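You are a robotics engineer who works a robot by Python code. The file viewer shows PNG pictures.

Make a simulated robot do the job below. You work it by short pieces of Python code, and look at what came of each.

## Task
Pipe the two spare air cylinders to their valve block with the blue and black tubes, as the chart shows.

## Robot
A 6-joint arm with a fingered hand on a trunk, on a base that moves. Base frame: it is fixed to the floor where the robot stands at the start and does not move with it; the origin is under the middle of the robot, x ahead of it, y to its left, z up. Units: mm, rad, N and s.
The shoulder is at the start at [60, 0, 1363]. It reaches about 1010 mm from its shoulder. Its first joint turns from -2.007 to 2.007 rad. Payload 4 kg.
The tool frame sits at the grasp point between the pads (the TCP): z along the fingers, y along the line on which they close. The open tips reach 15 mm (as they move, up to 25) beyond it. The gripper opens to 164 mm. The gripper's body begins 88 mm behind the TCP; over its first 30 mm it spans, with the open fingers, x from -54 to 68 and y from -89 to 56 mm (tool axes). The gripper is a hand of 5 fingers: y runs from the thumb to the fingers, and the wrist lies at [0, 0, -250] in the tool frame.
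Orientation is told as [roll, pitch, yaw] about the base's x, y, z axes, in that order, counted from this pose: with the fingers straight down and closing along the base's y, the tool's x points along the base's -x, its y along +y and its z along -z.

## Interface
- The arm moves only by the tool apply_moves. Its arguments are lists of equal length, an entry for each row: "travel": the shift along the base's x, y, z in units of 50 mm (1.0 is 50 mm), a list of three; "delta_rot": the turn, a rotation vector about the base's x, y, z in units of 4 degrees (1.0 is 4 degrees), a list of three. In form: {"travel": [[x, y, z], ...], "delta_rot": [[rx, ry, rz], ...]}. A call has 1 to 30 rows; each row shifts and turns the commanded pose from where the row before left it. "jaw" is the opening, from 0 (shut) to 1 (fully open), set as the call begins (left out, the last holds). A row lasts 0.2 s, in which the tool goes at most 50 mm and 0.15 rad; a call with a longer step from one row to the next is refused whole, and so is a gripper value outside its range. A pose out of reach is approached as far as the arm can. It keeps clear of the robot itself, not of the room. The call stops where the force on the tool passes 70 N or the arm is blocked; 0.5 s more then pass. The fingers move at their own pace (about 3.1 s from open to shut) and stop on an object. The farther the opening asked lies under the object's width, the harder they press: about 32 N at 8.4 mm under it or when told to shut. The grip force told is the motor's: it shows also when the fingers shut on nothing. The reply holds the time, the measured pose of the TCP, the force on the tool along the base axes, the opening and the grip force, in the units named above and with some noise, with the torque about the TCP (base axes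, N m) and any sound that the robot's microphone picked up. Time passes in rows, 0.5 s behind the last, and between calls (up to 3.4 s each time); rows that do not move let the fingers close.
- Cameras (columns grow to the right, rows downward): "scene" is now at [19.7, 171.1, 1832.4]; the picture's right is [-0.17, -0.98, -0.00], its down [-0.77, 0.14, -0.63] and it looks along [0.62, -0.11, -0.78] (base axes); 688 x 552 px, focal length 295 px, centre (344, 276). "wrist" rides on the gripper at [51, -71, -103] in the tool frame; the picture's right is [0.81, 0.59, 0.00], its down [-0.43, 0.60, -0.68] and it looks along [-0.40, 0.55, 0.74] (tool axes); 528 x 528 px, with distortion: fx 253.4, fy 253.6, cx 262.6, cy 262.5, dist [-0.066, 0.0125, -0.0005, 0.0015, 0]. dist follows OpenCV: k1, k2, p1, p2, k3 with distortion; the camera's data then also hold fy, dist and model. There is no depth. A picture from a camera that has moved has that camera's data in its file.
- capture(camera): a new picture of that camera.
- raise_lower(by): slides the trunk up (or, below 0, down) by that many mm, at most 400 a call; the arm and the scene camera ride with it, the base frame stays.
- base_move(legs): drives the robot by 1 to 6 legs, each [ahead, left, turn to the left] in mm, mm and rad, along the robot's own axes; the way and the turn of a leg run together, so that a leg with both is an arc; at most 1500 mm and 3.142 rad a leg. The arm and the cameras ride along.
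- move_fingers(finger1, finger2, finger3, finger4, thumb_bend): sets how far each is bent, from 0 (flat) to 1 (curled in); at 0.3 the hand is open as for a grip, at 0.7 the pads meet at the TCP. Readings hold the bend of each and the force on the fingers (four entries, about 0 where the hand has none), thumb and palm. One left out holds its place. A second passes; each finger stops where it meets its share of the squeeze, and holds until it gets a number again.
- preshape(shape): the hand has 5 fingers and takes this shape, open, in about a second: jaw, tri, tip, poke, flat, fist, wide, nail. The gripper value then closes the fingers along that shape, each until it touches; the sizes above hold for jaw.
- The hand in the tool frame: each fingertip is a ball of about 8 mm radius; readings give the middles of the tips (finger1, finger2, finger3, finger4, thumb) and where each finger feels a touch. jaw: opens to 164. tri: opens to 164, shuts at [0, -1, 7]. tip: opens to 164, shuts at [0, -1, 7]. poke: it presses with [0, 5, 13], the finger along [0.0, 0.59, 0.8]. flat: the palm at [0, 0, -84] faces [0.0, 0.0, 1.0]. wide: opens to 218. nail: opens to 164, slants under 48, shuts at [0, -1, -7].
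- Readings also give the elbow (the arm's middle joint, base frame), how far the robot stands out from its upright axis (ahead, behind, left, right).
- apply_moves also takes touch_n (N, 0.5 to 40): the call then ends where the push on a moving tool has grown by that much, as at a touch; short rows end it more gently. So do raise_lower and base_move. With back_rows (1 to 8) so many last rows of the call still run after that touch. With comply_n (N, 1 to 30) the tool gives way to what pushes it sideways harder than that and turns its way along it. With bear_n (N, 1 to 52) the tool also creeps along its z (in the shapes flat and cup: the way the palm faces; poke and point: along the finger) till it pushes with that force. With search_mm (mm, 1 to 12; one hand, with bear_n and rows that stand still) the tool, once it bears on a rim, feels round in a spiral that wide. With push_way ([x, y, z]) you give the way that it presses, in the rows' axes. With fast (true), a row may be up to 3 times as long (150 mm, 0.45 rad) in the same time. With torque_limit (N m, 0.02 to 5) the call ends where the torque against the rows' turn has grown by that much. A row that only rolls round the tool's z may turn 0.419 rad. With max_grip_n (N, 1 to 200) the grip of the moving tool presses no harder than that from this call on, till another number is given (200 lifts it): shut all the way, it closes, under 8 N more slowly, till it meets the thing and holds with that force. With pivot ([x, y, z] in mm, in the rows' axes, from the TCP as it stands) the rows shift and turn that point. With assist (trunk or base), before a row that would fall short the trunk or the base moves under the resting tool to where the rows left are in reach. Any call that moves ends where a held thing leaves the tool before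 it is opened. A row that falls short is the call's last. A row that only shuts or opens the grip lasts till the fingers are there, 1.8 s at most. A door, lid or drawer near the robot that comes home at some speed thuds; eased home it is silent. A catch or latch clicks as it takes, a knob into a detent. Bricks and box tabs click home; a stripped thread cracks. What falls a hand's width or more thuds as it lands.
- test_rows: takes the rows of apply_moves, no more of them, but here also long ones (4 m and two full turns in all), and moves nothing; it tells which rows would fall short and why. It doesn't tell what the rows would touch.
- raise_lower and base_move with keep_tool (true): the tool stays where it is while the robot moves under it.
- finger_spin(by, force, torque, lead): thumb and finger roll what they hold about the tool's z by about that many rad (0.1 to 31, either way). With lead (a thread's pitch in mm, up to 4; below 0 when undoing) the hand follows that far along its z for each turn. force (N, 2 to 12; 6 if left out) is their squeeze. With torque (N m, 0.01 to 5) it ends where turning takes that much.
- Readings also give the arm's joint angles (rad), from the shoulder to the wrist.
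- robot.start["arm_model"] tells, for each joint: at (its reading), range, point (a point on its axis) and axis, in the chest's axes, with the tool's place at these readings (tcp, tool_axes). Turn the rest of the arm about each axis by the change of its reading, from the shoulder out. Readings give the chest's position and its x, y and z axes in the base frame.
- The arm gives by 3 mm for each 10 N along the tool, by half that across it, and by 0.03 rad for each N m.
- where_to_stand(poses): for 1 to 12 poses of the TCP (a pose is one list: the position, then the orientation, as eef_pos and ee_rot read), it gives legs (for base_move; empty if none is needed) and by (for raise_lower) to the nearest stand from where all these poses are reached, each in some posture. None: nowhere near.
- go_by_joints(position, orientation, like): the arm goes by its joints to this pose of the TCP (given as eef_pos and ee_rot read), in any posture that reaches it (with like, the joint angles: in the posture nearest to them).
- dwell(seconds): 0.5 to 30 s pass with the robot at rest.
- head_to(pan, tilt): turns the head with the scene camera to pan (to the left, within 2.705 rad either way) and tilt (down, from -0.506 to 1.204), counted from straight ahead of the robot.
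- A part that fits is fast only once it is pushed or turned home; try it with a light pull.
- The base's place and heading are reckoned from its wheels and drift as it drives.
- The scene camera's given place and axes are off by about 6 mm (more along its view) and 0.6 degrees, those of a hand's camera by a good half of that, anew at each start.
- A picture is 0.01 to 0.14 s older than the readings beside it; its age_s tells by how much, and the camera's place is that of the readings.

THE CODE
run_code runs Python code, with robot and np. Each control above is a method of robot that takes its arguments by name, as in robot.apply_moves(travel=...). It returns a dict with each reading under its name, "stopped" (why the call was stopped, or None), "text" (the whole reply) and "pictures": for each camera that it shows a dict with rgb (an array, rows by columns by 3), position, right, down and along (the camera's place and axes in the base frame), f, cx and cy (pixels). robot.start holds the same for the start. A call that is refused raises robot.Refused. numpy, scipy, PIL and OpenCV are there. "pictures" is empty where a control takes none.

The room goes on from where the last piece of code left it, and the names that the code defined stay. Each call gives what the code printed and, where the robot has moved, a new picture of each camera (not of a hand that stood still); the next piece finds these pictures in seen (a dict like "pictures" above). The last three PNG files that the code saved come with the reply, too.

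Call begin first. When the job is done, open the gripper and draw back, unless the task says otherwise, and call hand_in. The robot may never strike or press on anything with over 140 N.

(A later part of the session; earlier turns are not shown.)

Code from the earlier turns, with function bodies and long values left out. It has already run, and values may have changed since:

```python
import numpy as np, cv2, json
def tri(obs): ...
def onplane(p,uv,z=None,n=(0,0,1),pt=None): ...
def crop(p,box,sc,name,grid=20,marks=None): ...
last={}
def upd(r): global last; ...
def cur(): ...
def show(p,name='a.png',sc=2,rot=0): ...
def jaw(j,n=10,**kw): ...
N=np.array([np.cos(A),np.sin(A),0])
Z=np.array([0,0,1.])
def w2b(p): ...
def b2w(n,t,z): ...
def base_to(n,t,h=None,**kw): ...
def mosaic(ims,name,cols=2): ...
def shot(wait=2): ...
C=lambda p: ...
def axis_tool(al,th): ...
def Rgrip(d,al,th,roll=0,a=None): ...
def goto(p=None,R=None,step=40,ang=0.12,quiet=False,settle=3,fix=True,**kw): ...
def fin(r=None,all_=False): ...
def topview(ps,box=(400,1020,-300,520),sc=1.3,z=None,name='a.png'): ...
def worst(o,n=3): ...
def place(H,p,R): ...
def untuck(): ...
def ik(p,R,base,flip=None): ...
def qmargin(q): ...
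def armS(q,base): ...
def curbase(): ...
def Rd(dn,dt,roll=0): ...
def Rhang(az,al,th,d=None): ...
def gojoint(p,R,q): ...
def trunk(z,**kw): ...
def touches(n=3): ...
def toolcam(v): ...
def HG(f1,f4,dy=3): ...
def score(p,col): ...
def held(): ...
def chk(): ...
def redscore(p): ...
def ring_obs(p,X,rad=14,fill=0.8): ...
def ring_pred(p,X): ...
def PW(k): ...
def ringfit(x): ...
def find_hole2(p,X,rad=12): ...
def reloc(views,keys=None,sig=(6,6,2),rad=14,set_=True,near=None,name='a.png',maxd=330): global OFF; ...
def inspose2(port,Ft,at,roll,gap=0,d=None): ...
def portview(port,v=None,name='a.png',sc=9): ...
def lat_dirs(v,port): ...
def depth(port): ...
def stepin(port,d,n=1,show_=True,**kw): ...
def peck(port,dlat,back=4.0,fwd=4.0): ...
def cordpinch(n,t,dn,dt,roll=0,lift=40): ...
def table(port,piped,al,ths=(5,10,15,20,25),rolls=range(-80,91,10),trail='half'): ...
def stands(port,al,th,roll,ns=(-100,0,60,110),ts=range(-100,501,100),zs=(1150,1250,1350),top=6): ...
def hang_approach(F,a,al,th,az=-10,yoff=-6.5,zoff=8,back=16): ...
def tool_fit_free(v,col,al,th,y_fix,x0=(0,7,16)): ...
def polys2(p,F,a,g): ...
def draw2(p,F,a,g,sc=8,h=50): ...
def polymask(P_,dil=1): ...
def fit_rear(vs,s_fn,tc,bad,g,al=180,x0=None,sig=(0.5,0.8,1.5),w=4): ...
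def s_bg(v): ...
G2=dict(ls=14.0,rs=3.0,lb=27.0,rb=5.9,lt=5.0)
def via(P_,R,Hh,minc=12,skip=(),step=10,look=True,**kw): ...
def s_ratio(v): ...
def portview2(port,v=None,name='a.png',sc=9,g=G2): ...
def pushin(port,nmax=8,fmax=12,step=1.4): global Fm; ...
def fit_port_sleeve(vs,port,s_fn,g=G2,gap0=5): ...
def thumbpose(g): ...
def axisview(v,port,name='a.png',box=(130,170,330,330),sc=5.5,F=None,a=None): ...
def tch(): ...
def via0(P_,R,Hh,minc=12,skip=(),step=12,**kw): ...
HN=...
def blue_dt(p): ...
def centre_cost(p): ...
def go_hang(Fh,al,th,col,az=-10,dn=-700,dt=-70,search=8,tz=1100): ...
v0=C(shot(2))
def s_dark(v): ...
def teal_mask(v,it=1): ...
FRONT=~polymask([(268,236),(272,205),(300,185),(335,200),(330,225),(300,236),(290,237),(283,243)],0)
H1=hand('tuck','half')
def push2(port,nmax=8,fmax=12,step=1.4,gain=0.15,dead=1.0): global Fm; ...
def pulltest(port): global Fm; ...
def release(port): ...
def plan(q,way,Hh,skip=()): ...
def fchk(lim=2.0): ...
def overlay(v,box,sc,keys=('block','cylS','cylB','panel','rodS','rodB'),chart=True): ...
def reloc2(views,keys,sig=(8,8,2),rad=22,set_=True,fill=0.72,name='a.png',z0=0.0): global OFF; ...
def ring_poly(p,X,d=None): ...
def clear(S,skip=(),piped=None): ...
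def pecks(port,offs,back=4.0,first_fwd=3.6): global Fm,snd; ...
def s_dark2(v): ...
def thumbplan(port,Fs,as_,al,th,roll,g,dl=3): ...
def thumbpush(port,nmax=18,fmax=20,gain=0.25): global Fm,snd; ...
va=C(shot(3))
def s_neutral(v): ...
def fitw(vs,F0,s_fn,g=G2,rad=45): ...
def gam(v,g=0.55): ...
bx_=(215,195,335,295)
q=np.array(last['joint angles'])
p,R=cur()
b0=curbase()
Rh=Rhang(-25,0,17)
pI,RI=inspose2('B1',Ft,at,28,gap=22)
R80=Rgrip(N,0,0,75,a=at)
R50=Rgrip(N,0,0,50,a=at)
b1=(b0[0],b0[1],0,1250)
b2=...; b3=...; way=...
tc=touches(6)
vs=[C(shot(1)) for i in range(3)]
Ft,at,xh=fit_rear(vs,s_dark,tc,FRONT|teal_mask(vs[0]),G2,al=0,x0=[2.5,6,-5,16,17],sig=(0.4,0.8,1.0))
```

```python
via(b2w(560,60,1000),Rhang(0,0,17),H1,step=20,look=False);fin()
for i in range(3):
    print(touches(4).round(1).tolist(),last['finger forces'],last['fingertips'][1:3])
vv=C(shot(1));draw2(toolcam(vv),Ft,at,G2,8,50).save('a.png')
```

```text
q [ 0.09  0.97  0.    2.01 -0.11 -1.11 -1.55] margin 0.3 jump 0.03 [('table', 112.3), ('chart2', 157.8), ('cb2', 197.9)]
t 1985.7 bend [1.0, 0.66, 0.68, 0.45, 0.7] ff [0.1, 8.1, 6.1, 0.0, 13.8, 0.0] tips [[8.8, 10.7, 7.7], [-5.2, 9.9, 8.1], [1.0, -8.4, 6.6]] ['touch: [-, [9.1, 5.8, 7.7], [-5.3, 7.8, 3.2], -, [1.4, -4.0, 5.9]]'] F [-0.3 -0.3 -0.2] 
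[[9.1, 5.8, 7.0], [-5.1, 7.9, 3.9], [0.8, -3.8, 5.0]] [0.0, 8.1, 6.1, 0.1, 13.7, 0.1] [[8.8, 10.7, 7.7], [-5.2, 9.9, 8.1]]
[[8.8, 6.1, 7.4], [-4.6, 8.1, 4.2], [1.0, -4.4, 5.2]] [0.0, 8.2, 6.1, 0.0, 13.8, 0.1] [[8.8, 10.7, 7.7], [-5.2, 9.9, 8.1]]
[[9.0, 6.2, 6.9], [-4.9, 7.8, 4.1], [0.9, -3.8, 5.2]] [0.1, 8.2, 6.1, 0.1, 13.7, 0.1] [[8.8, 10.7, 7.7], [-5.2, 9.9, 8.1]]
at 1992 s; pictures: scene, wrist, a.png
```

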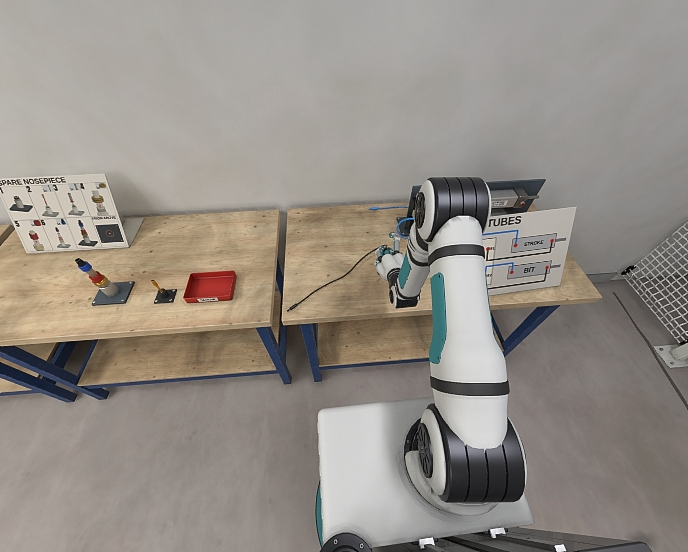

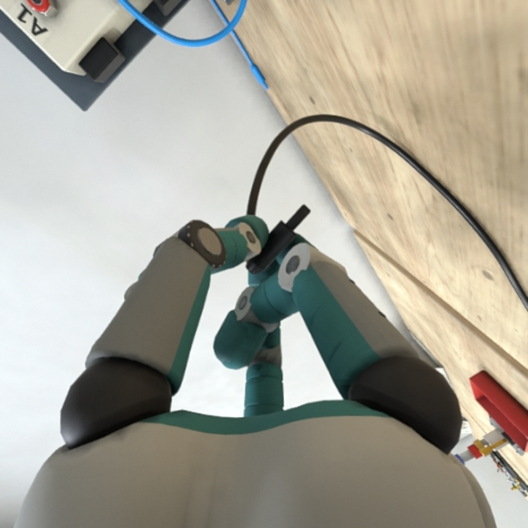

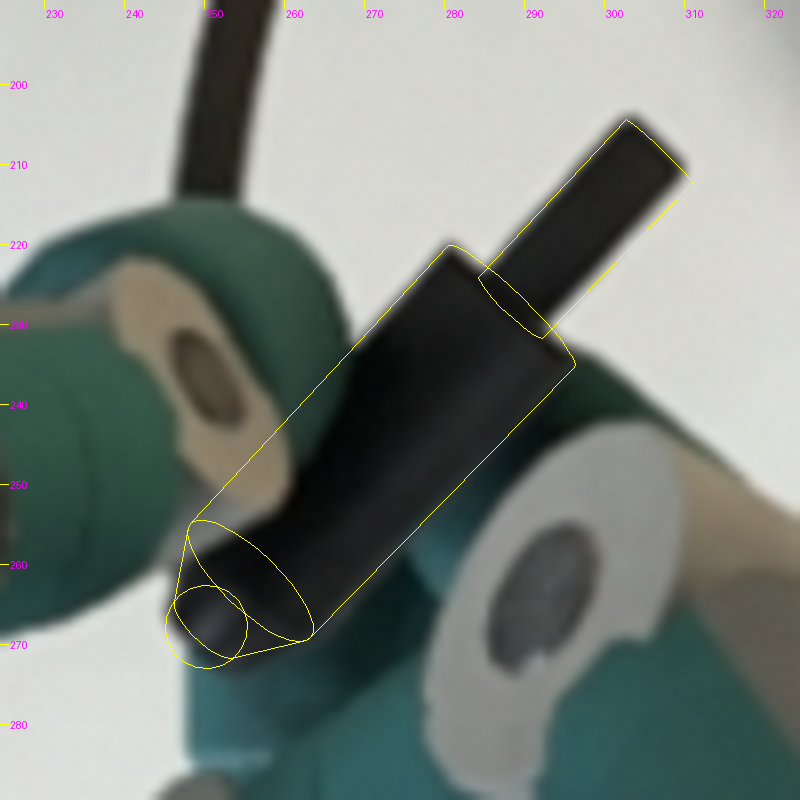

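```python
tc=touches(6);vs=[C(shot(1)) for i in range(2)]
Ft,at,xh=fit_rear(vs,s_dark,tc,FRONT|teal_mask(vs[0]),G2,al=0,x0=xh,sig=(0.4,0.8,1.0))
for roll in range(-50,61,10):
    print(roll,worst(clear(np.vstack([place(H1,*inspose2('B1',Ft,at,roll,gap=-2)),place(H1,*inspose2('B1',Ft,at,roll,gap=22))]),skip=('B1',))))
q=np.array(last['joint angles']);p,R=cur();b0=curbase();b3=(-100,0,0,1330)
pI,RI=inspose2('B1',Ft,at,28,gap=22)
way=[(p,R,b0),(b2w(570,50,1020),R,b0),(b2w(640,0,1030),RI,b0),(b2w(640,0,1030),RI,b3),(b2w(670,-100,1050),RI,b3),(b2w(672,-190,1045),RI,b3),(pI,RI,b3)]
plan(q,way,H1,skip=('B1',))
```

```text
prior [ 1.5  5.3 -6.8] fit y,z,al,th,s [ 2.8  2.2 -6.6 23.8 18.7] -1183.7
-50 [('chart2', -0.3), ('block', 14.1), ('A1', 32.6)]
-40 [('block', 14.1), ('chart2', 17.4), ('A1', 30.9)]
-30 [('block', 14.1), ('chart2', 22.7), ('A1', 29.8)]
-20 [('block', 14.1), ('chart2', 26.0), ('A1', 28.3)]
-10 [('block', 14.1), ('A1', 25.3), ('chart2', 27.8)]
0 [('block', 14.1), ('A1', 21.6), ('chart2', 28.9)]
10 [('block', 14.1), ('A1', 17.7), ('chart2', 31.3)]
20 [('block', 14.1), ('A1', 14.6), ('chart2', 36.6)]
30 [('A1', 13.3), ('block', 14.1), ('chart2', 38.5)]
40 [('A1', 13.7), ('block', 14.1), ('sol1', 25.9)]
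50 [('block', 14.1), ('A1', 14.6), ('sol1', 19.6)]
60 [('A1', 6.7), ('block', 14.1), ('sol1', 21.0)]
[ 570.   50. 1020.] (np.float64(-152.8952244658271), np.float64(102.6953764078225), -0.008000000000000007, np.float64(1297.1)) tether 412  q [ 0.11  0.92  0.    2.01 -0.13 -1.07 -1.55] margin 0.3 jump 0.0 [('table', 111.9), ('chart2', 147.4), ('sol1', 191.9)]
[ 640.   -0. 1030.] (np.float64(-152.8952244658271), np.float64(102.6953764078225), -0.008000000000000007, np.float64(1297.1)) tether 485  q [-0.02  0.94  0.    1.37  2.22 -0.57 -0.82] margin 0.3 jump 0.2 [('table', 98.5), ('sol1', 118.6), ('block', 123.7)]
[ 640.   -0. 1030.] (-100, 0, 0, 1330) tether 485  q [-0.18  0.9   0.    1.54  2.07 -0.6  -0.49] margin 0.64 jump 0.02 [('sol1', 118.6), ('block', 123.7), ('A1', 134.6)]
[ 670. -100. 1050.] (-100, 0, 0, 1330) tether 589  q [-0.01  0.91  0.    1.47  2.13 -0.54 -0.71] margin 0.73 jump 0.02 [('A1', 51.6), ('block', 57.3), ('sol1', 64.5)]
[ 672. -190. 1045.] (-100, 0, 0, 1330) tether 666  q [ 0.13  0.94  0.    1.43  2.14 -0.46 -0.84] margin 0.72 jump 0.01 [('chart2', 29.4), ('A1', 45.9), ('block', 55.3)]
[ 689. -195. 1022.] (-100, 0, 0, 1330) tether 671  q [ 0.14  1.02  0.    1.33  2.16 -0.46 -0.87] margin 0.7 jump 0.01 [('chart2', 29.4), ('A1', 36.6), ('block', 38.1)]
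at 1996 s; pictures: scene, wrist
```

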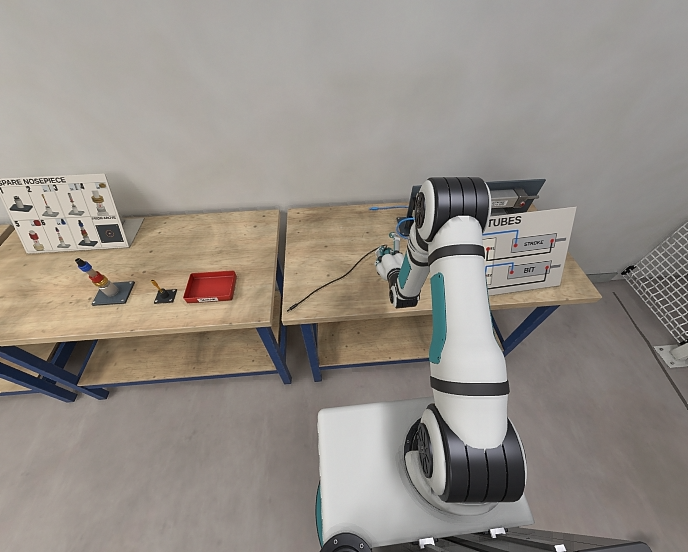

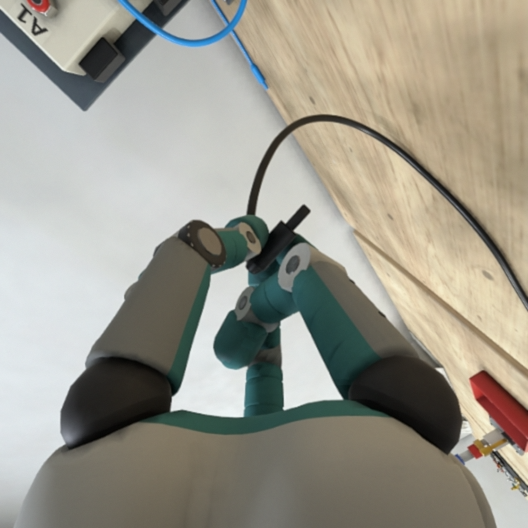

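```python
def refit(al0=None,n=6,sig=(0.6,3.0,1.0),s_fn=None,name='b.png'):
    global Ft,at,xh
    tc=touches(n);vs=[C(shot(1)) for i in range(2)]
    if al0 is not None:
        ym=(tc[0,1]+tc[1,1])/2;d=(tc[0,0]-tc[1,0])*np.tan(np.radians(al0));tc[0,1]=ym+d/2;tc[1,1]=ym-d/2
    Ft,at,xh=fit_rear(vs,s_fn or s_dark,tc,FRONT|teal_mask(vs[0]),G2,al=0,x0=xh,sig=sig)
    if name: draw2(toolcam(vs[0]),Ft,at,G2,8,50).save(name)
    return vs
refit(-7.8,sig=(0.5,3,0.4))
pI,RI=inspose2('B1',Ft,at,28,gap=22)
via(b2w(570,50,1020),R,H1,step=15,look=False)
via(b2w(640,0,1030),RI,H1,step=10,look=False,ang=0.08);fin()
base_to(-100,0,keep_tool=True);fchk();trunk(1330,keep_tool=True);fchk();fin()
va=via(b2w(650,-70,1050),RI,H1);fin()
show(va,'a.png',2)
```

```text
prior [ 1.6  5.3 -7.8] fit y,z,al,th,s [ 2.1  0.1 -7.7 23.4 19.2] -1180.3
  q [ 0.11  0.92  0.    2.01 -0.13 -1.07 -1.55] margin 0.3 jump 0.0 [('table', 111.9), ('chart2', 147.4), ('sol1', 191.9)]
  q [-0.02  0.94  0.    1.36  2.23 -0.58 -0.82] margin 0.3 jump 0.2 [('table', 97.9), ('sol1', 118.7), ('block', 123.7)]
pos(b) [ 583.6   40.3 1023.4] F(b) [ 0.3  0.2 -0.3] T [0.01 0.01 0.05] stop stopped in row 9: the held thing left the tool; the commanded pose is now the measured one q [ 0.01  0.96  0.    1.96  0.25 -1.11 -1.21]
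  >> stopped in row 9: the held thing left the tool; the commanded pose is now the measured one
Traceback (most recent call last):
  File "code226", line 12, in <module>
    via(b2w(640,0,1030),RI,H1,step=10,look=False,ang=0.08);fin()
    ~~~^^^^^^^^^^^^^^^^^^^^^^^^^^^^^^^^^^^^^^^^^^^^^^^^^^^
  File "code111", line 4, in via
    r=goto(P_,R,step=step,quiet=True,**kw);chk();assert not r['stopped'],r['text']
                                           ~~~^^
  File "code73", line 4, in chk
    if not held(): raise RuntimeError('lost the sleeve: '+last['text'])
                   ^^^^^^^^^^^^^^^^^^^^^^^^^^^^^^^^^^^^^^^^^^^^^^^^^^^^
RuntimeError: lost the sleeve: clock: 2003.5
eef_pos: [575.3, 105.8, 1023.4]
ee_rot: [1.028, -1.096, -1.203]
contact_force: [0.3, 0.2, -0.3]
wrist_torque: [0.01, 0.01, 0.05]
opening: 44.1
finger_force: 0.1
shape: fingers
bend: [1.0, 0.68, 0.69, 0.45, 0.7]
finger forces: [0.1, 0.0, 0.0, 0.1, 0.0, 0.0]
fingertips: [[-20.6, 6.9, -47.1], [6.6, 8.4, 6.2], [-6.4, 8.4, 6.6], [-57.2, -18.9, 7.7], [1.0, -8.4, 6.6]]
joint angles: [0.012, 0.958, 0.0, 1.955, 0.246, -1.114, -1.213]
elbow: [201.8, 120.4, 1466.9]
joints allow a turn about the tool's z of: [4.189, -1.745]
trunk travel left (down, up): [-826.0, 164.0]
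robot x, y, heading: [-163.5, 84.7, 0.105]
stands out: [759.0, 321.0, 308.0, 308.0]
chest position: [-163.5, 84.8, 1297.1]
chest axes: [[0.9935, 0.1138, -0.0018], [-0.1138, 0.9935, -0.0007], [0.0017, 0.0009, 1.0]]
head pan, tilt: [-0.101, 0.901]
stopped in row 9: the held thing left the tool; the commanded pose is now the measured one
at 2004 s; pictures: scene, wrist, b.png
```

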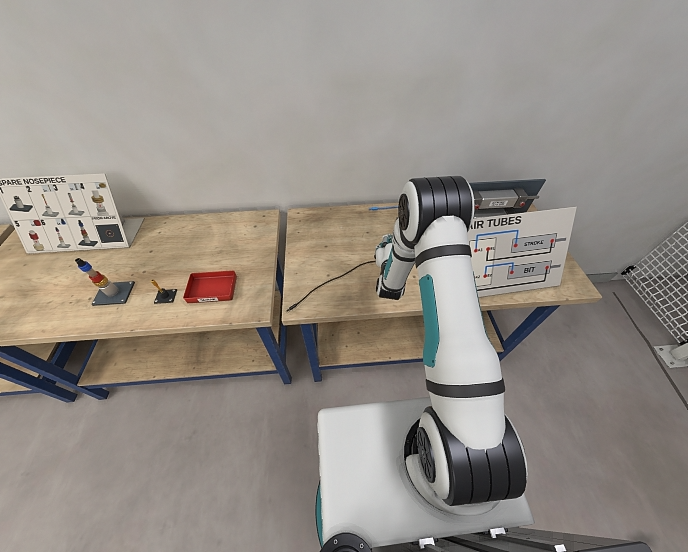

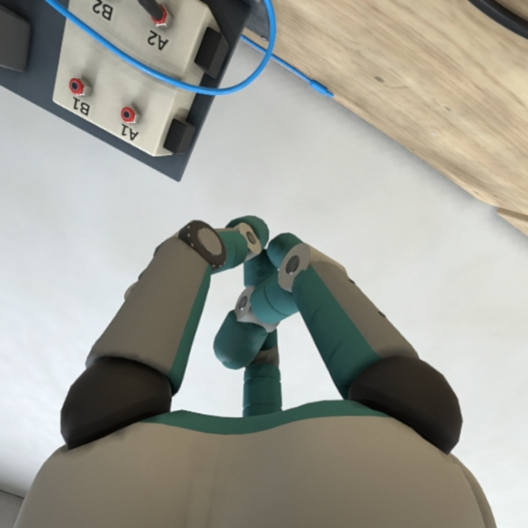

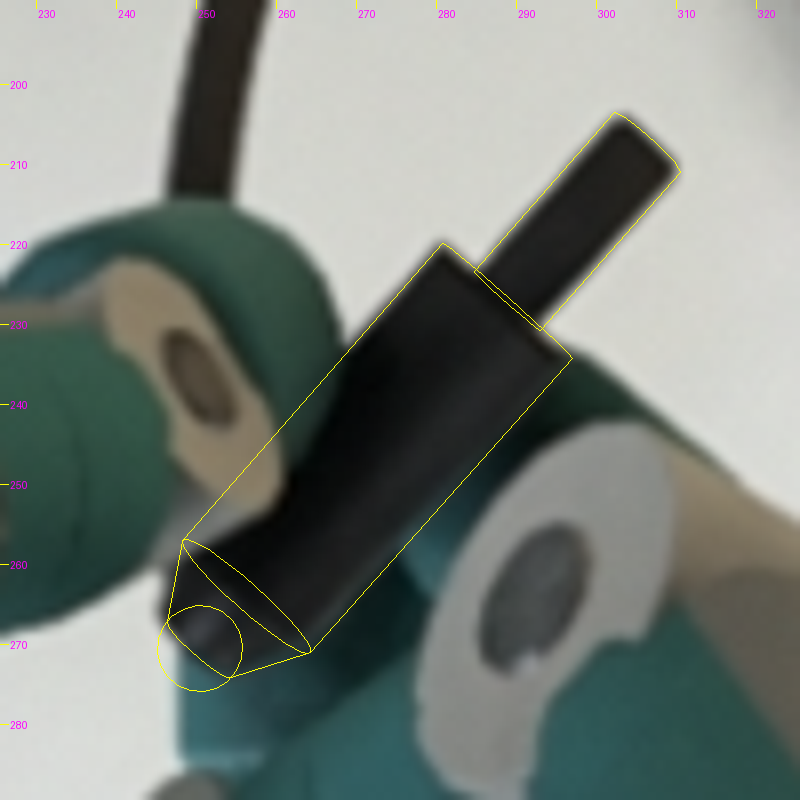

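```python
p,R=cur();goto(b2w(520,80,1180),R,quiet=True)
R=Rd(0.2,1,0);p=b2w(520,120,1180)
q=[x for x in ik(p,R,curbase()) if x[5]>0][0];print(q,qmargin(q))
gojoint(p,R,q)
untuck();upd(robot.preshape(shape='nail'));jaw(16/164,14,max_grip_n=5);fin(all_=True)
goto(b2w(560,100,1080),R);v1=C(shot(2))
goto(b2w(620,60,1080),R);v2=C(shot(2))
topview([v1,v2],box=(380,760,-200,480),sc=1.5)
```

```text
[-0.04  0.6   0.    1.41  0.    1.13  0.23] 0.28214409383593564
pos(b) [ 520.6  120.3 1181.1] F(b) [0.4 0.  0. ] T [-0.01  0.    0.01] stop None q [-0.03  0.6   0.    1.41 -0.    1.13  0.22]
t 2025.6 bend [0.0, 0.72, 0.72, 0.0, 0.6] ff [0.1, 0.0, 0.0, 0.0, 0.0, 0.0] tips [[111.3, -36.5, -9.6], [9.2, 13.1, -7.5], [-9.8, 12.4, -7.9], [-113.3, -35.9, -10.6], [-0.5, -15.7, -7.3]] [] F [-0.  -0.1 -0. ] 
pos(b) [ 560.   101.  1080.3] F(b) [0.  0.  0.2] T [-0.03 -0.01 -0.01] stop None q [0.   0.83 0.   1.29 0.   1.02 0.19]
pos(b) [ 618.9   60.7 1082.3] F(b) [-0.1 -0.   0. ] T [-0.   -0.01  0.01] stop None q [0.06 1.03 0.   0.92 0.   1.2  0.14]
at 2032 s; pictures: scene, wrist, a.png
```

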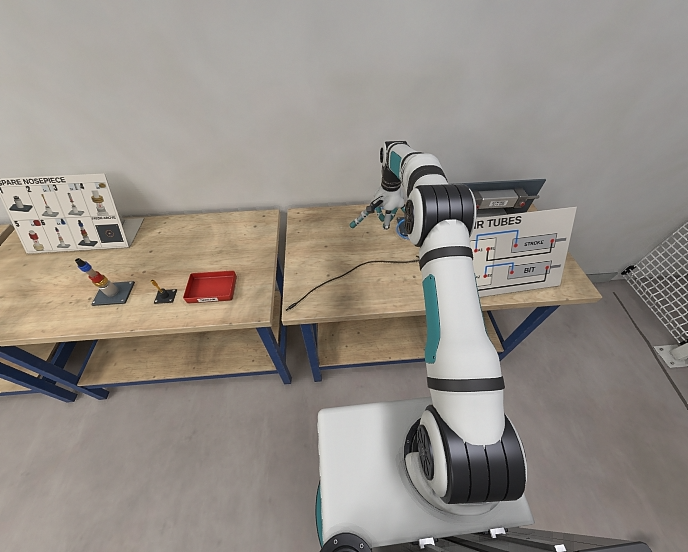

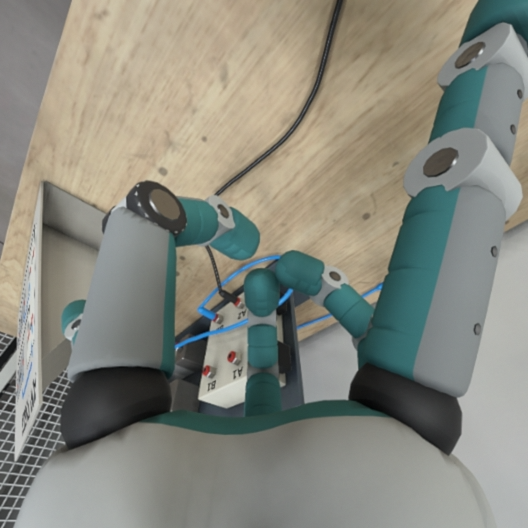

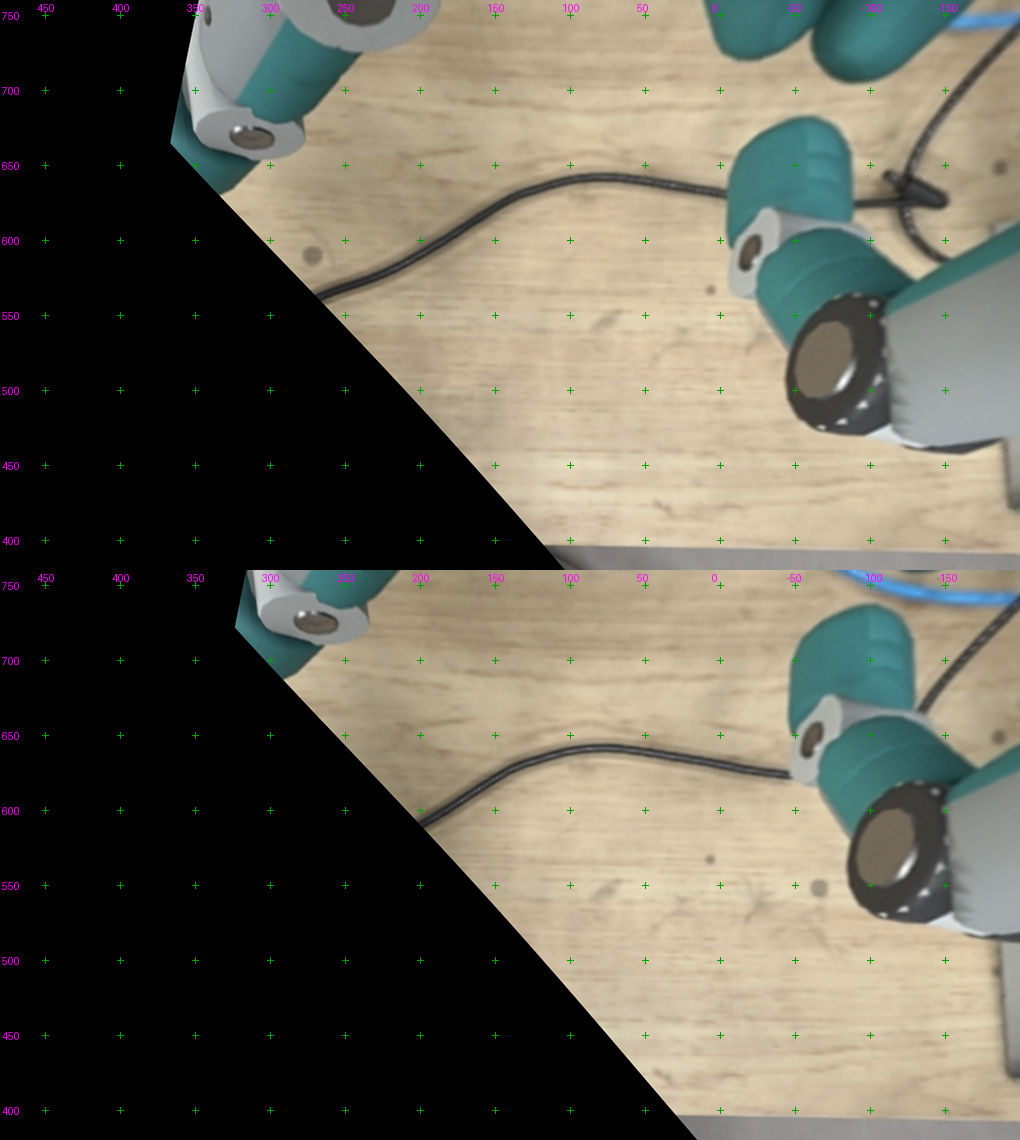

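```python
OFF=np.array([-13.,-9,0])
base_to(-60,40,keep_tool=True);trunk(1250,keep_tool=True)
R=Rd(0.15,1,0)
p=b2w(660,15,940);print(worst(clear(place(HN,p,R))))
goto(b2w(620,40,980),R,quiet=True)
goto(b2w(655,30,960),R);v1=C(shot(2))
goto(b2w(590,20,930),R);v2=C(shot(2))
topview([v1,v2],box=(540,720,-200,100),sc=3.2)
```

```text
base (array([-62.78,  37.42]), 0.112) None tcp [ 616.85   59.52 1081.5 ]
[('sol1', 82.5), ('table', 89.5), ('sol2', 90.2)]
pos(b) [654.5  29.9 959.5] F(b) [0.1 0.2 0.2] T [-0.01  0.01 -0.02] stop None q [0.02 0.96 0.   1.27 0.01 0.92 0.12]
pos(b) [589.8  20.3 930. ] F(b) [-0.1  0.  -0.5] T [ 0.    0.   -0.05] stop None q [0.03 0.86 0.   1.55 0.01 0.73 0.12]
at 2041 s; pictures: scene, wrist, a.png
```

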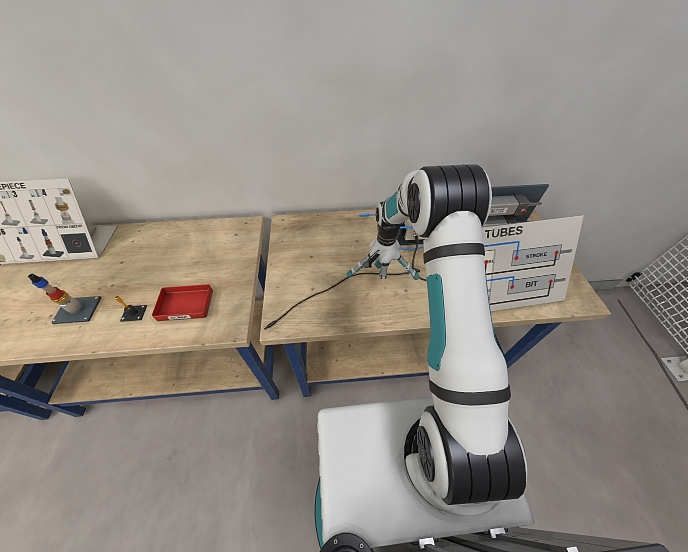

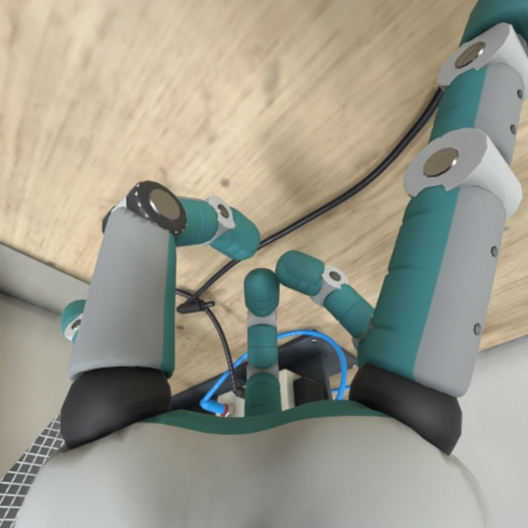

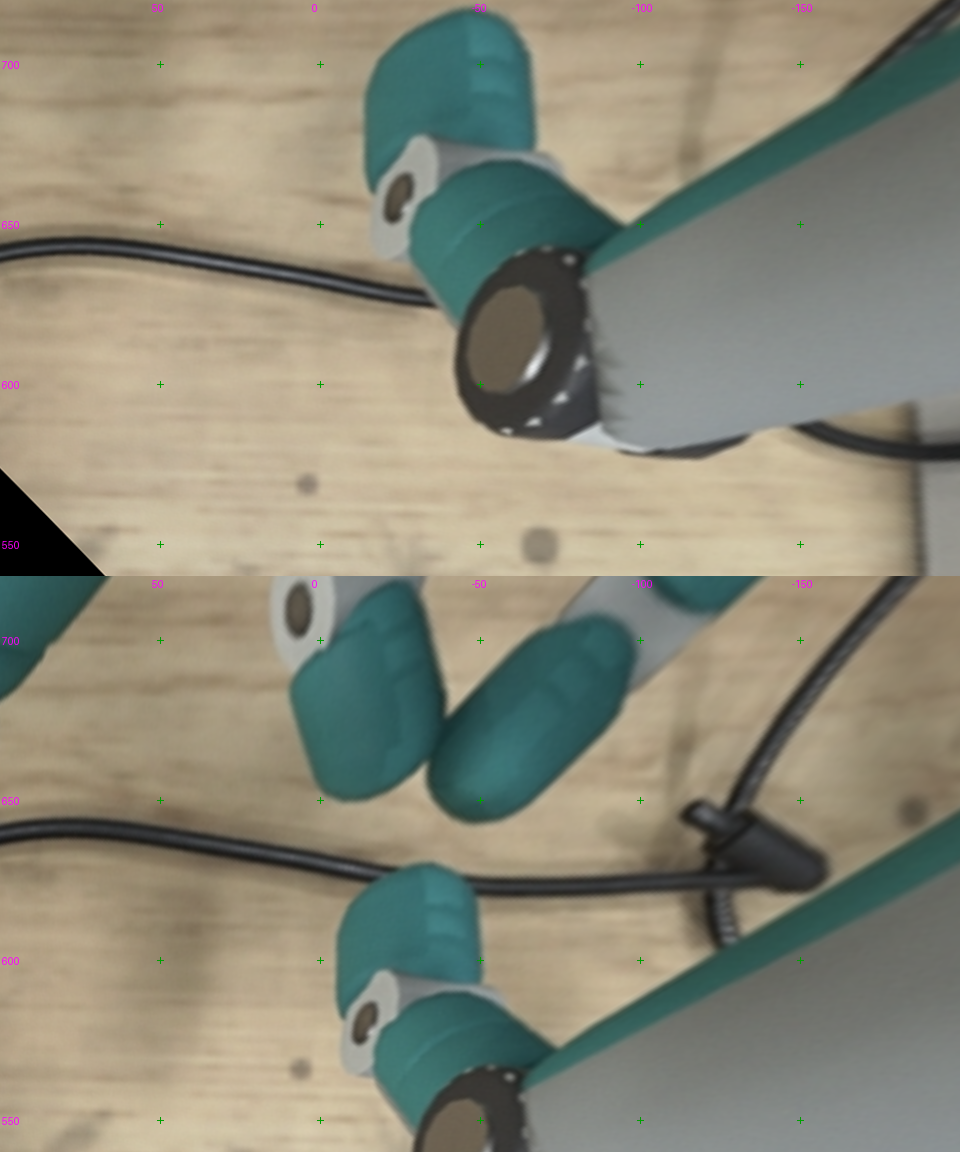

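```python
v,v2=cordpinch(632,5,0.17,1,0,80)
goto(b2w(590,20,960),Rd(0.3,1,0),step=10,quiet=True)
v3=C(shot(2));show(v3,'a.png',2);fin()
```

```text
touch at [630.56   3.92 851.4 ] None
t 2049.7 bend [0.14, 0.74, 0.74, 0.16, 0.64] ff [3.7, 0.0, 0.0, 3.6, 0.2, 0.0] tips [[5.3, 6.2, -4.5], [-5.5, 6.8, -6.3], [-0.2, -10.2, -5.4]] ['touch: [[104.7, -33.7, 2.8], -, -, [-101.8, -32.9, 2.9], -]'] F [0.4 0.3 6.4] 
t 2056.9 bend [0.24, 0.74, 0.74, 0.24, 0.64] ff [0.1, 0.0, 0.0, 0.0, 0.0, 0.1] tips [[5.3, 6.2, -4.5], [-5.6, 5.4, -6.1], [-0.2, -10.2, -5.4]] [] F [-0.  -0.1  0.2]
at 2057 s; pictures: scene, wrist, a.png
```

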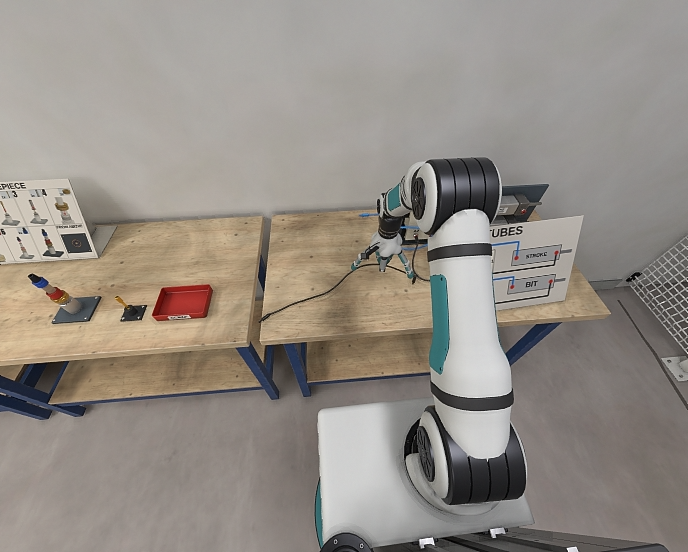

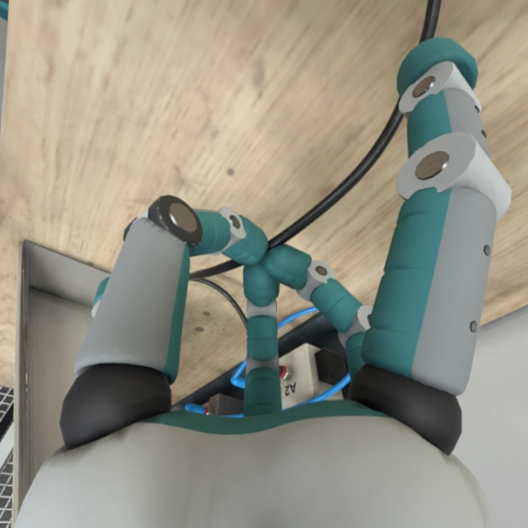

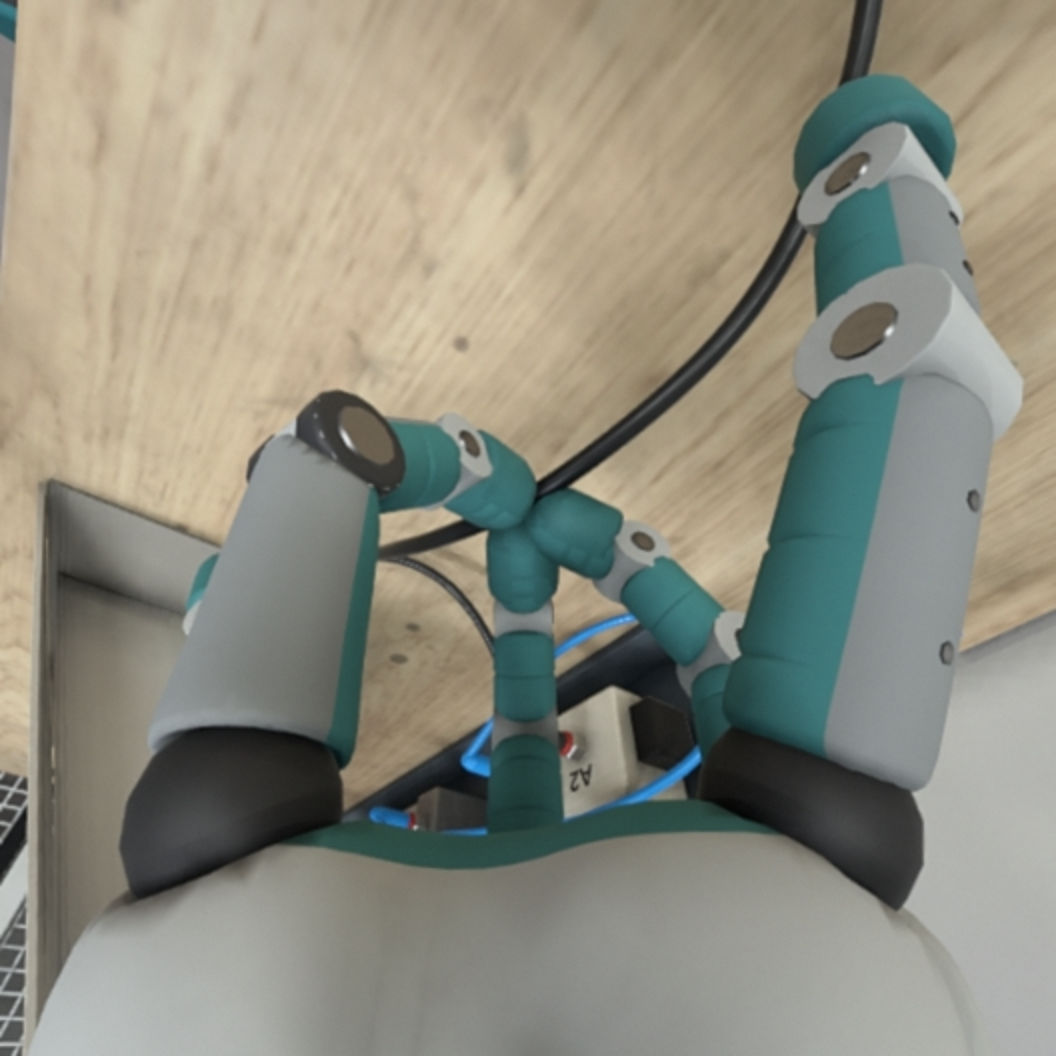

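```python
R2=Rd(1,0,0)
goto(b2w(580,-10,990),Rd(0.5,1,0),step=12,quiet=True)
goto(b2w(540,-30,990),Rd(1,0.7,0),step=12,ang=0.08,quiet=True)
goto(b2w(470,-40,985),R2,step=12,ang=0.08,quiet=True)
goto(b2w(480,-40,900),R2,step=10,quiet=True)
goto(b2w(495,-40,866),R2,step=8)
v=C(shot(2));show(v,'a.png',2)
```

```text
pos(b) [494.3 -38.9 865.9] F(b) [-0.1 -0.2  0.4] T [-0.   -0.04  0.03] stop None q [0.16 0.83 0.   1.85 0.   0.46 1.41]
at 2070 s; pictures: scene, wrist, a.png
```

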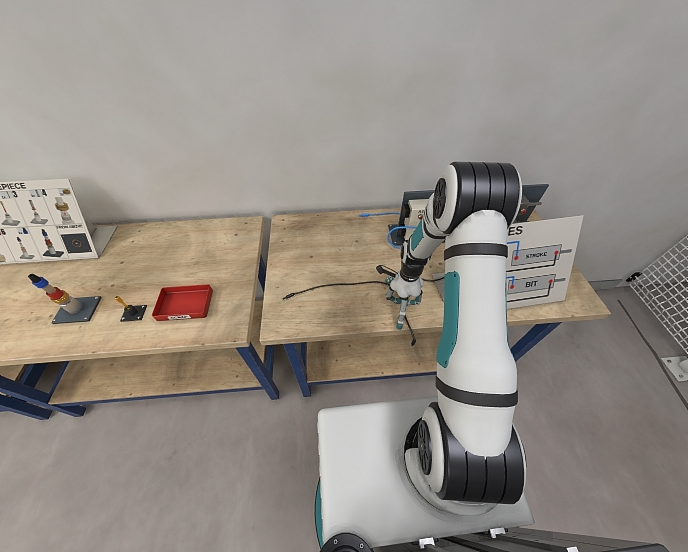

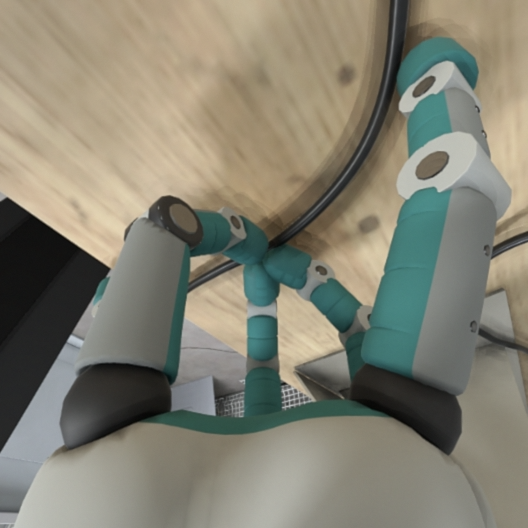

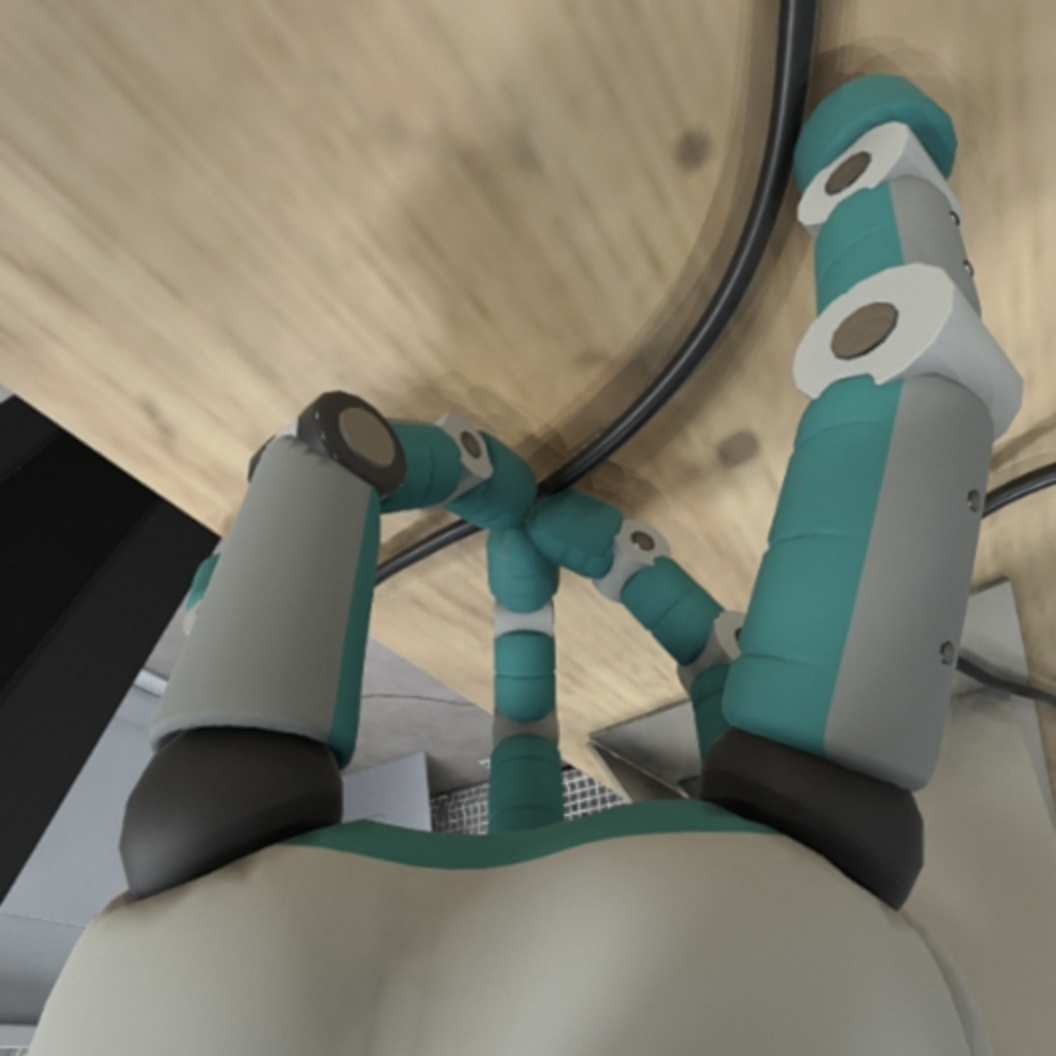

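```python
goto(b2w(494,-40,861),R2,step=4,quiet=True)
jaw(40/164,8)
goto(b2w(494,-40,940),R2,step=15,quiet=True)
goto(b2w(370,-85,950),R2,quiet=True);va=C(shot(3))
goto(b2w(310,-90,930),R2,quiet=True);vb=C(shot(3))
mosaic([crop(va,(150,60,450,360),2.5,None,20),crop(vb,(150,60,450,360),2.5,None,20)],'a.png',2)
```

```text
at 2084 s; pictures: scene, wrist, a.png
```

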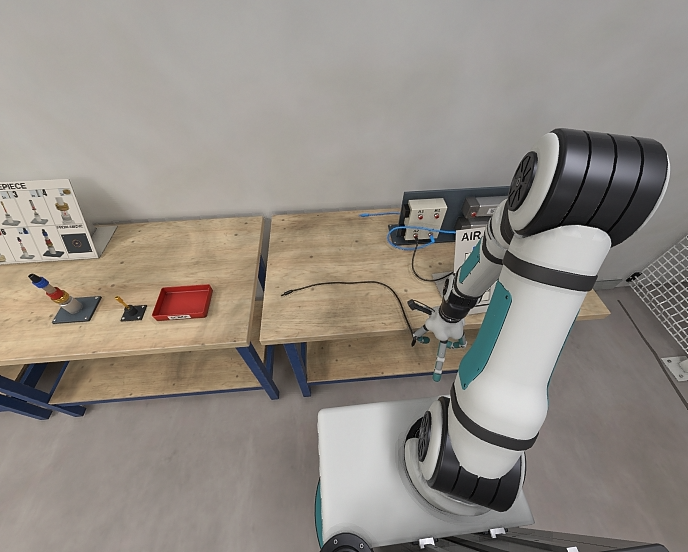

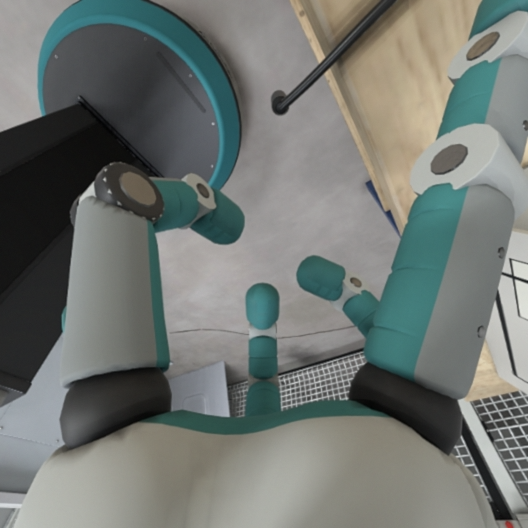

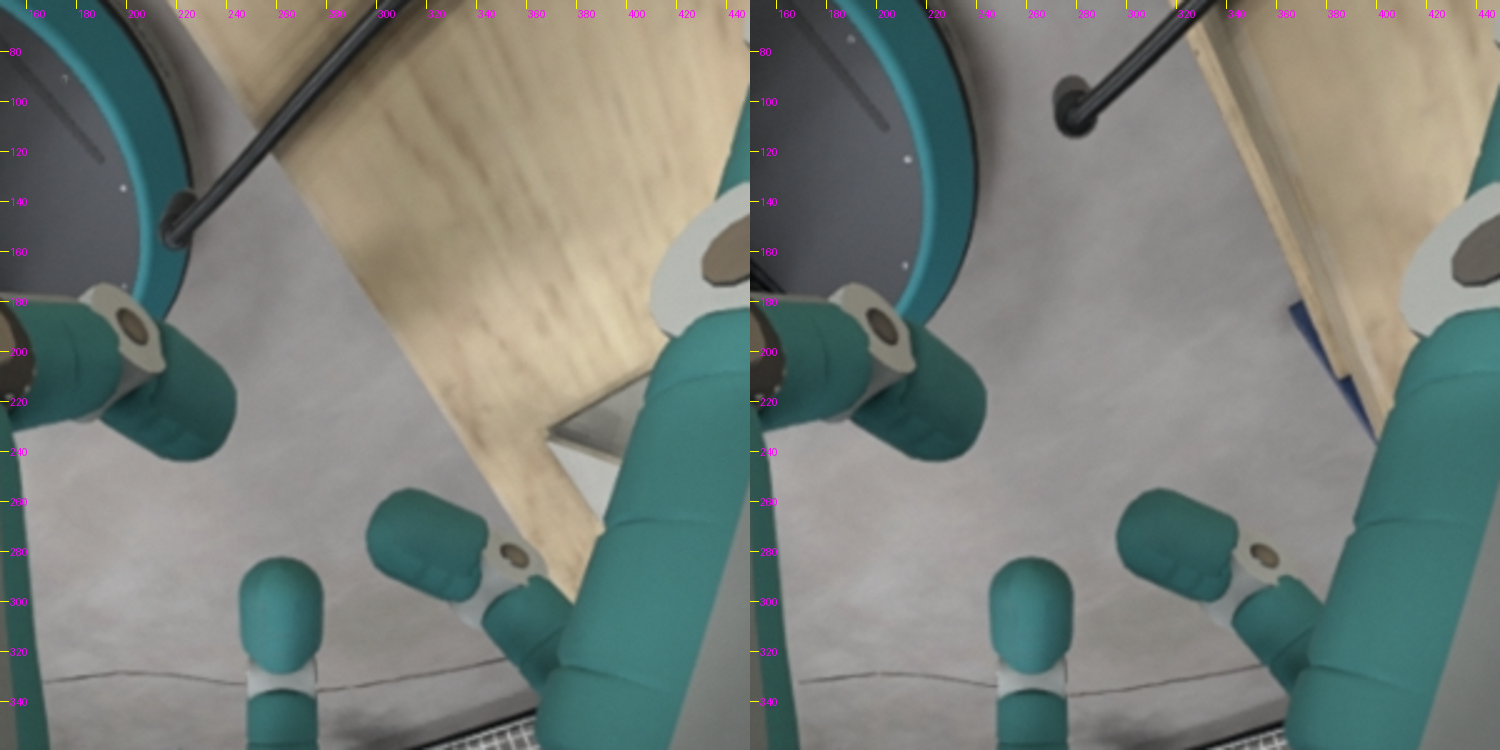

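```python
o=tri([(va,(219.5,154)),(vb,(279.5,107))]);X=o[0];print(w2b(X),o[1])
c1=w2b(onplane(va,(258,118),z=853));c2=w2b(onplane(va,(300,73),z=853));print(c1,c2,np.degrees(np.arctan2(*(c1-w2b(X))[[1,0]])))
print(w2b(onplane(va,(280,150),z=850)))
Fh=X-Z*33
F,a,vs=go_hang(Fh,0,17,'K',az=10,search=8)
F2,a2=fitw(vs,F,s_neutral);print(w2b(F2),w2b(a2))
mosaic([draw2(gam(v),F2,a2,G2,5,50) for v in vs],'a.png',3)
```

```text
[351.38 -52.77 839.97] [0.3, 0.4]
[395.75 -48.4  853.  ] [434.55 -43.11 853.  ] 5.630699949151866
[395.18 -77.81 850.  ]
base (array([-354.  , -123.67]), 0.108) None tcp [  20.36 -251.6  1040.9 ]
t 2105.4 bend [1.0, 0.6, 0.6, 0.45, 0.6] ff [0.1, 0.1, 0.0, 0.1, 0.1, 0.0] tips [[-20.5, 6.8, -47.9], [16.6, 22.8, 6.4], [-17.2, 23.7, 7.1], [-57.1, -18.6, 7.0], [-0.6, -27.8, 6.3]] [] F [ 0.1  0.  -0.3] 
t 2107.6 bend [1.0, 0.66, 0.66, 0.45, 0.6] ff [0.1, 0.0, 0.0, 0.0, 0.0, 0.0] tips [[-20.5, 6.8, -47.9], [8.8, 10.9, 7.3], [-8.9, 12.2, 8.9], [-57.1, -18.6, 7.0], [-0.6, -27.8, 6.3]] [] F [-0.  -0.1  0. ] 
[-0.03  0.77  0.    2.35 -0.15 -1.25 -1.57] 0.16056117543338821 from [  20.37 -251.5   888.  ]
pos(b) [263.7 -67.9 851.2] F(b) [-0.1 -0.3  0.1] T [0.   0.   0.01] stop None q [-0.04  0.76  0.    2.36 -0.14 -1.25 -1.56]
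hang F [353.13 -56.36 817.55] [-0.01 -0.   -1.  ]
[353.27 -56.3  818.65] [-0.01 -0.01 -1.  ]
at 2122 s; pictures: scene, wrist, a.png
```

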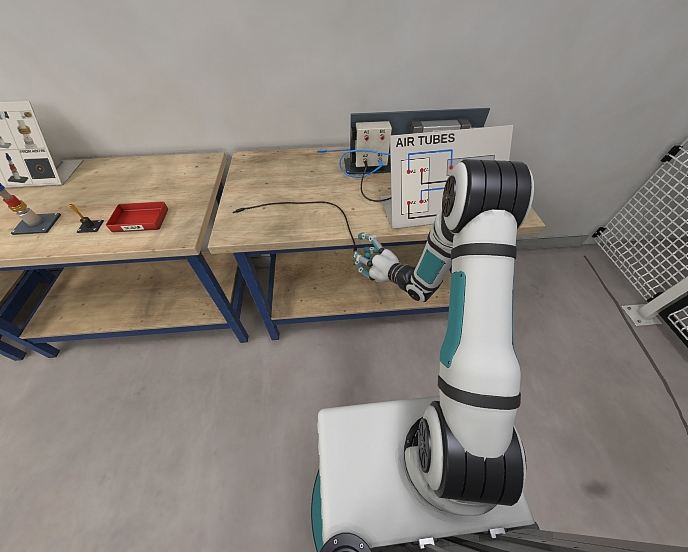

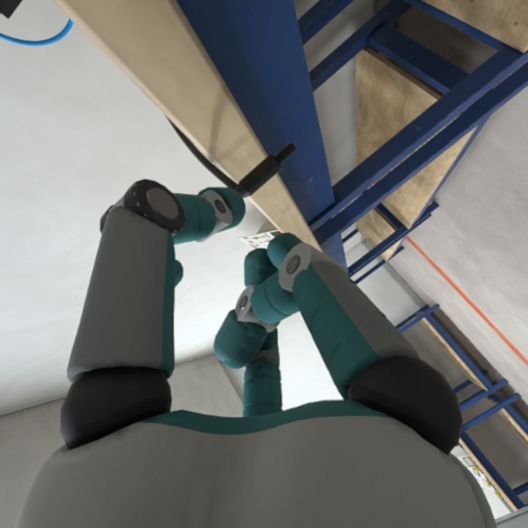

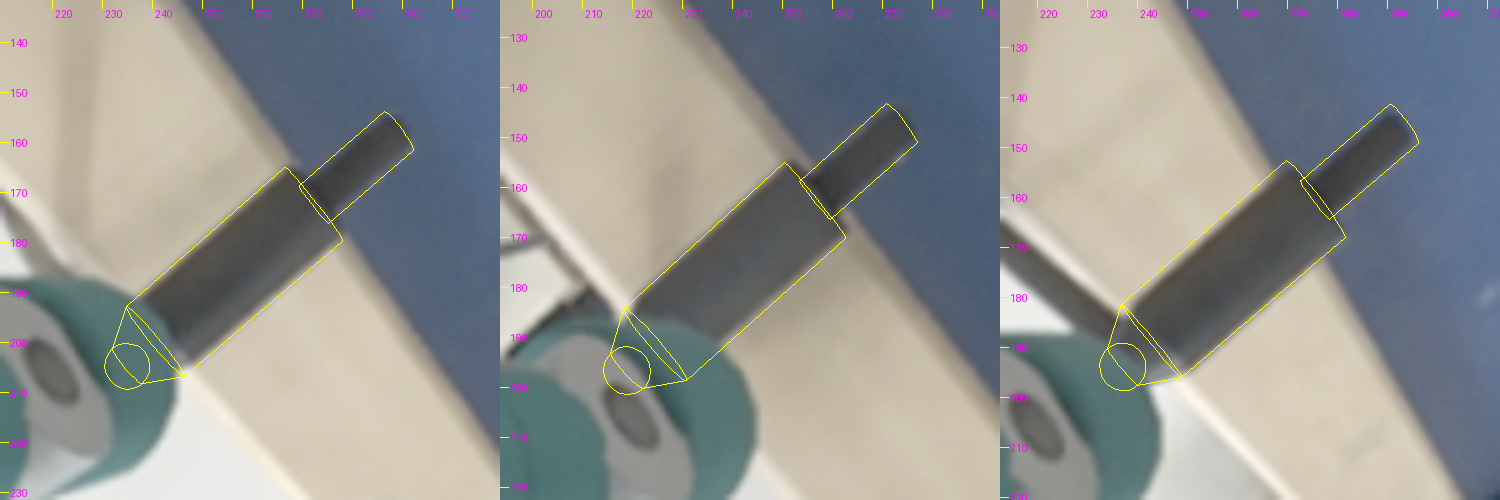

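```python
F,a=(F+F2)/2,a2
v,R,tgt=hang_approach(F,a,0,17,az=8,yoff=-4.8,zoff=8.3,back=17)
print(tool_fit_free(v,'K',0,17,-4.8)[2],tool_fit_free(v0,'K',0,17,-4.8)[2])
mosaic([crop(gam(v),bx_,6,None,10),crop(gam(v0),bx_,6,None,10)],'a.png',2);fin()
```

```text
t 2124.2 bend [1.0, 0.68, 0.68, 0.45, 0.6] ff [0.1, 0.0, 0.0, 0.0, 0.0, 0.0] tips [[6.4, 7.2, 6.6], [-7.5, 9.0, 7.9], [-0.6, -27.8, 6.3]] [] F [0.1 0.1 0. ] 
[10.69 -0.57 17.7 ] [ 7.44  0.63 18.49]
t 2130.8 bend [1.0, 0.68, 0.68, 0.45, 0.6] ff [0.0, 0.0, 0.0, 0.0, 0.1, 0.0] tips [[6.4, 7.2, 6.6], [-7.5, 9.0, 7.9], [-0.6, -27.8, 6.3]] [] F [ 0.3 -0.3  0.3]
at 2132 s; pictures: scene, wrist, a.png
```

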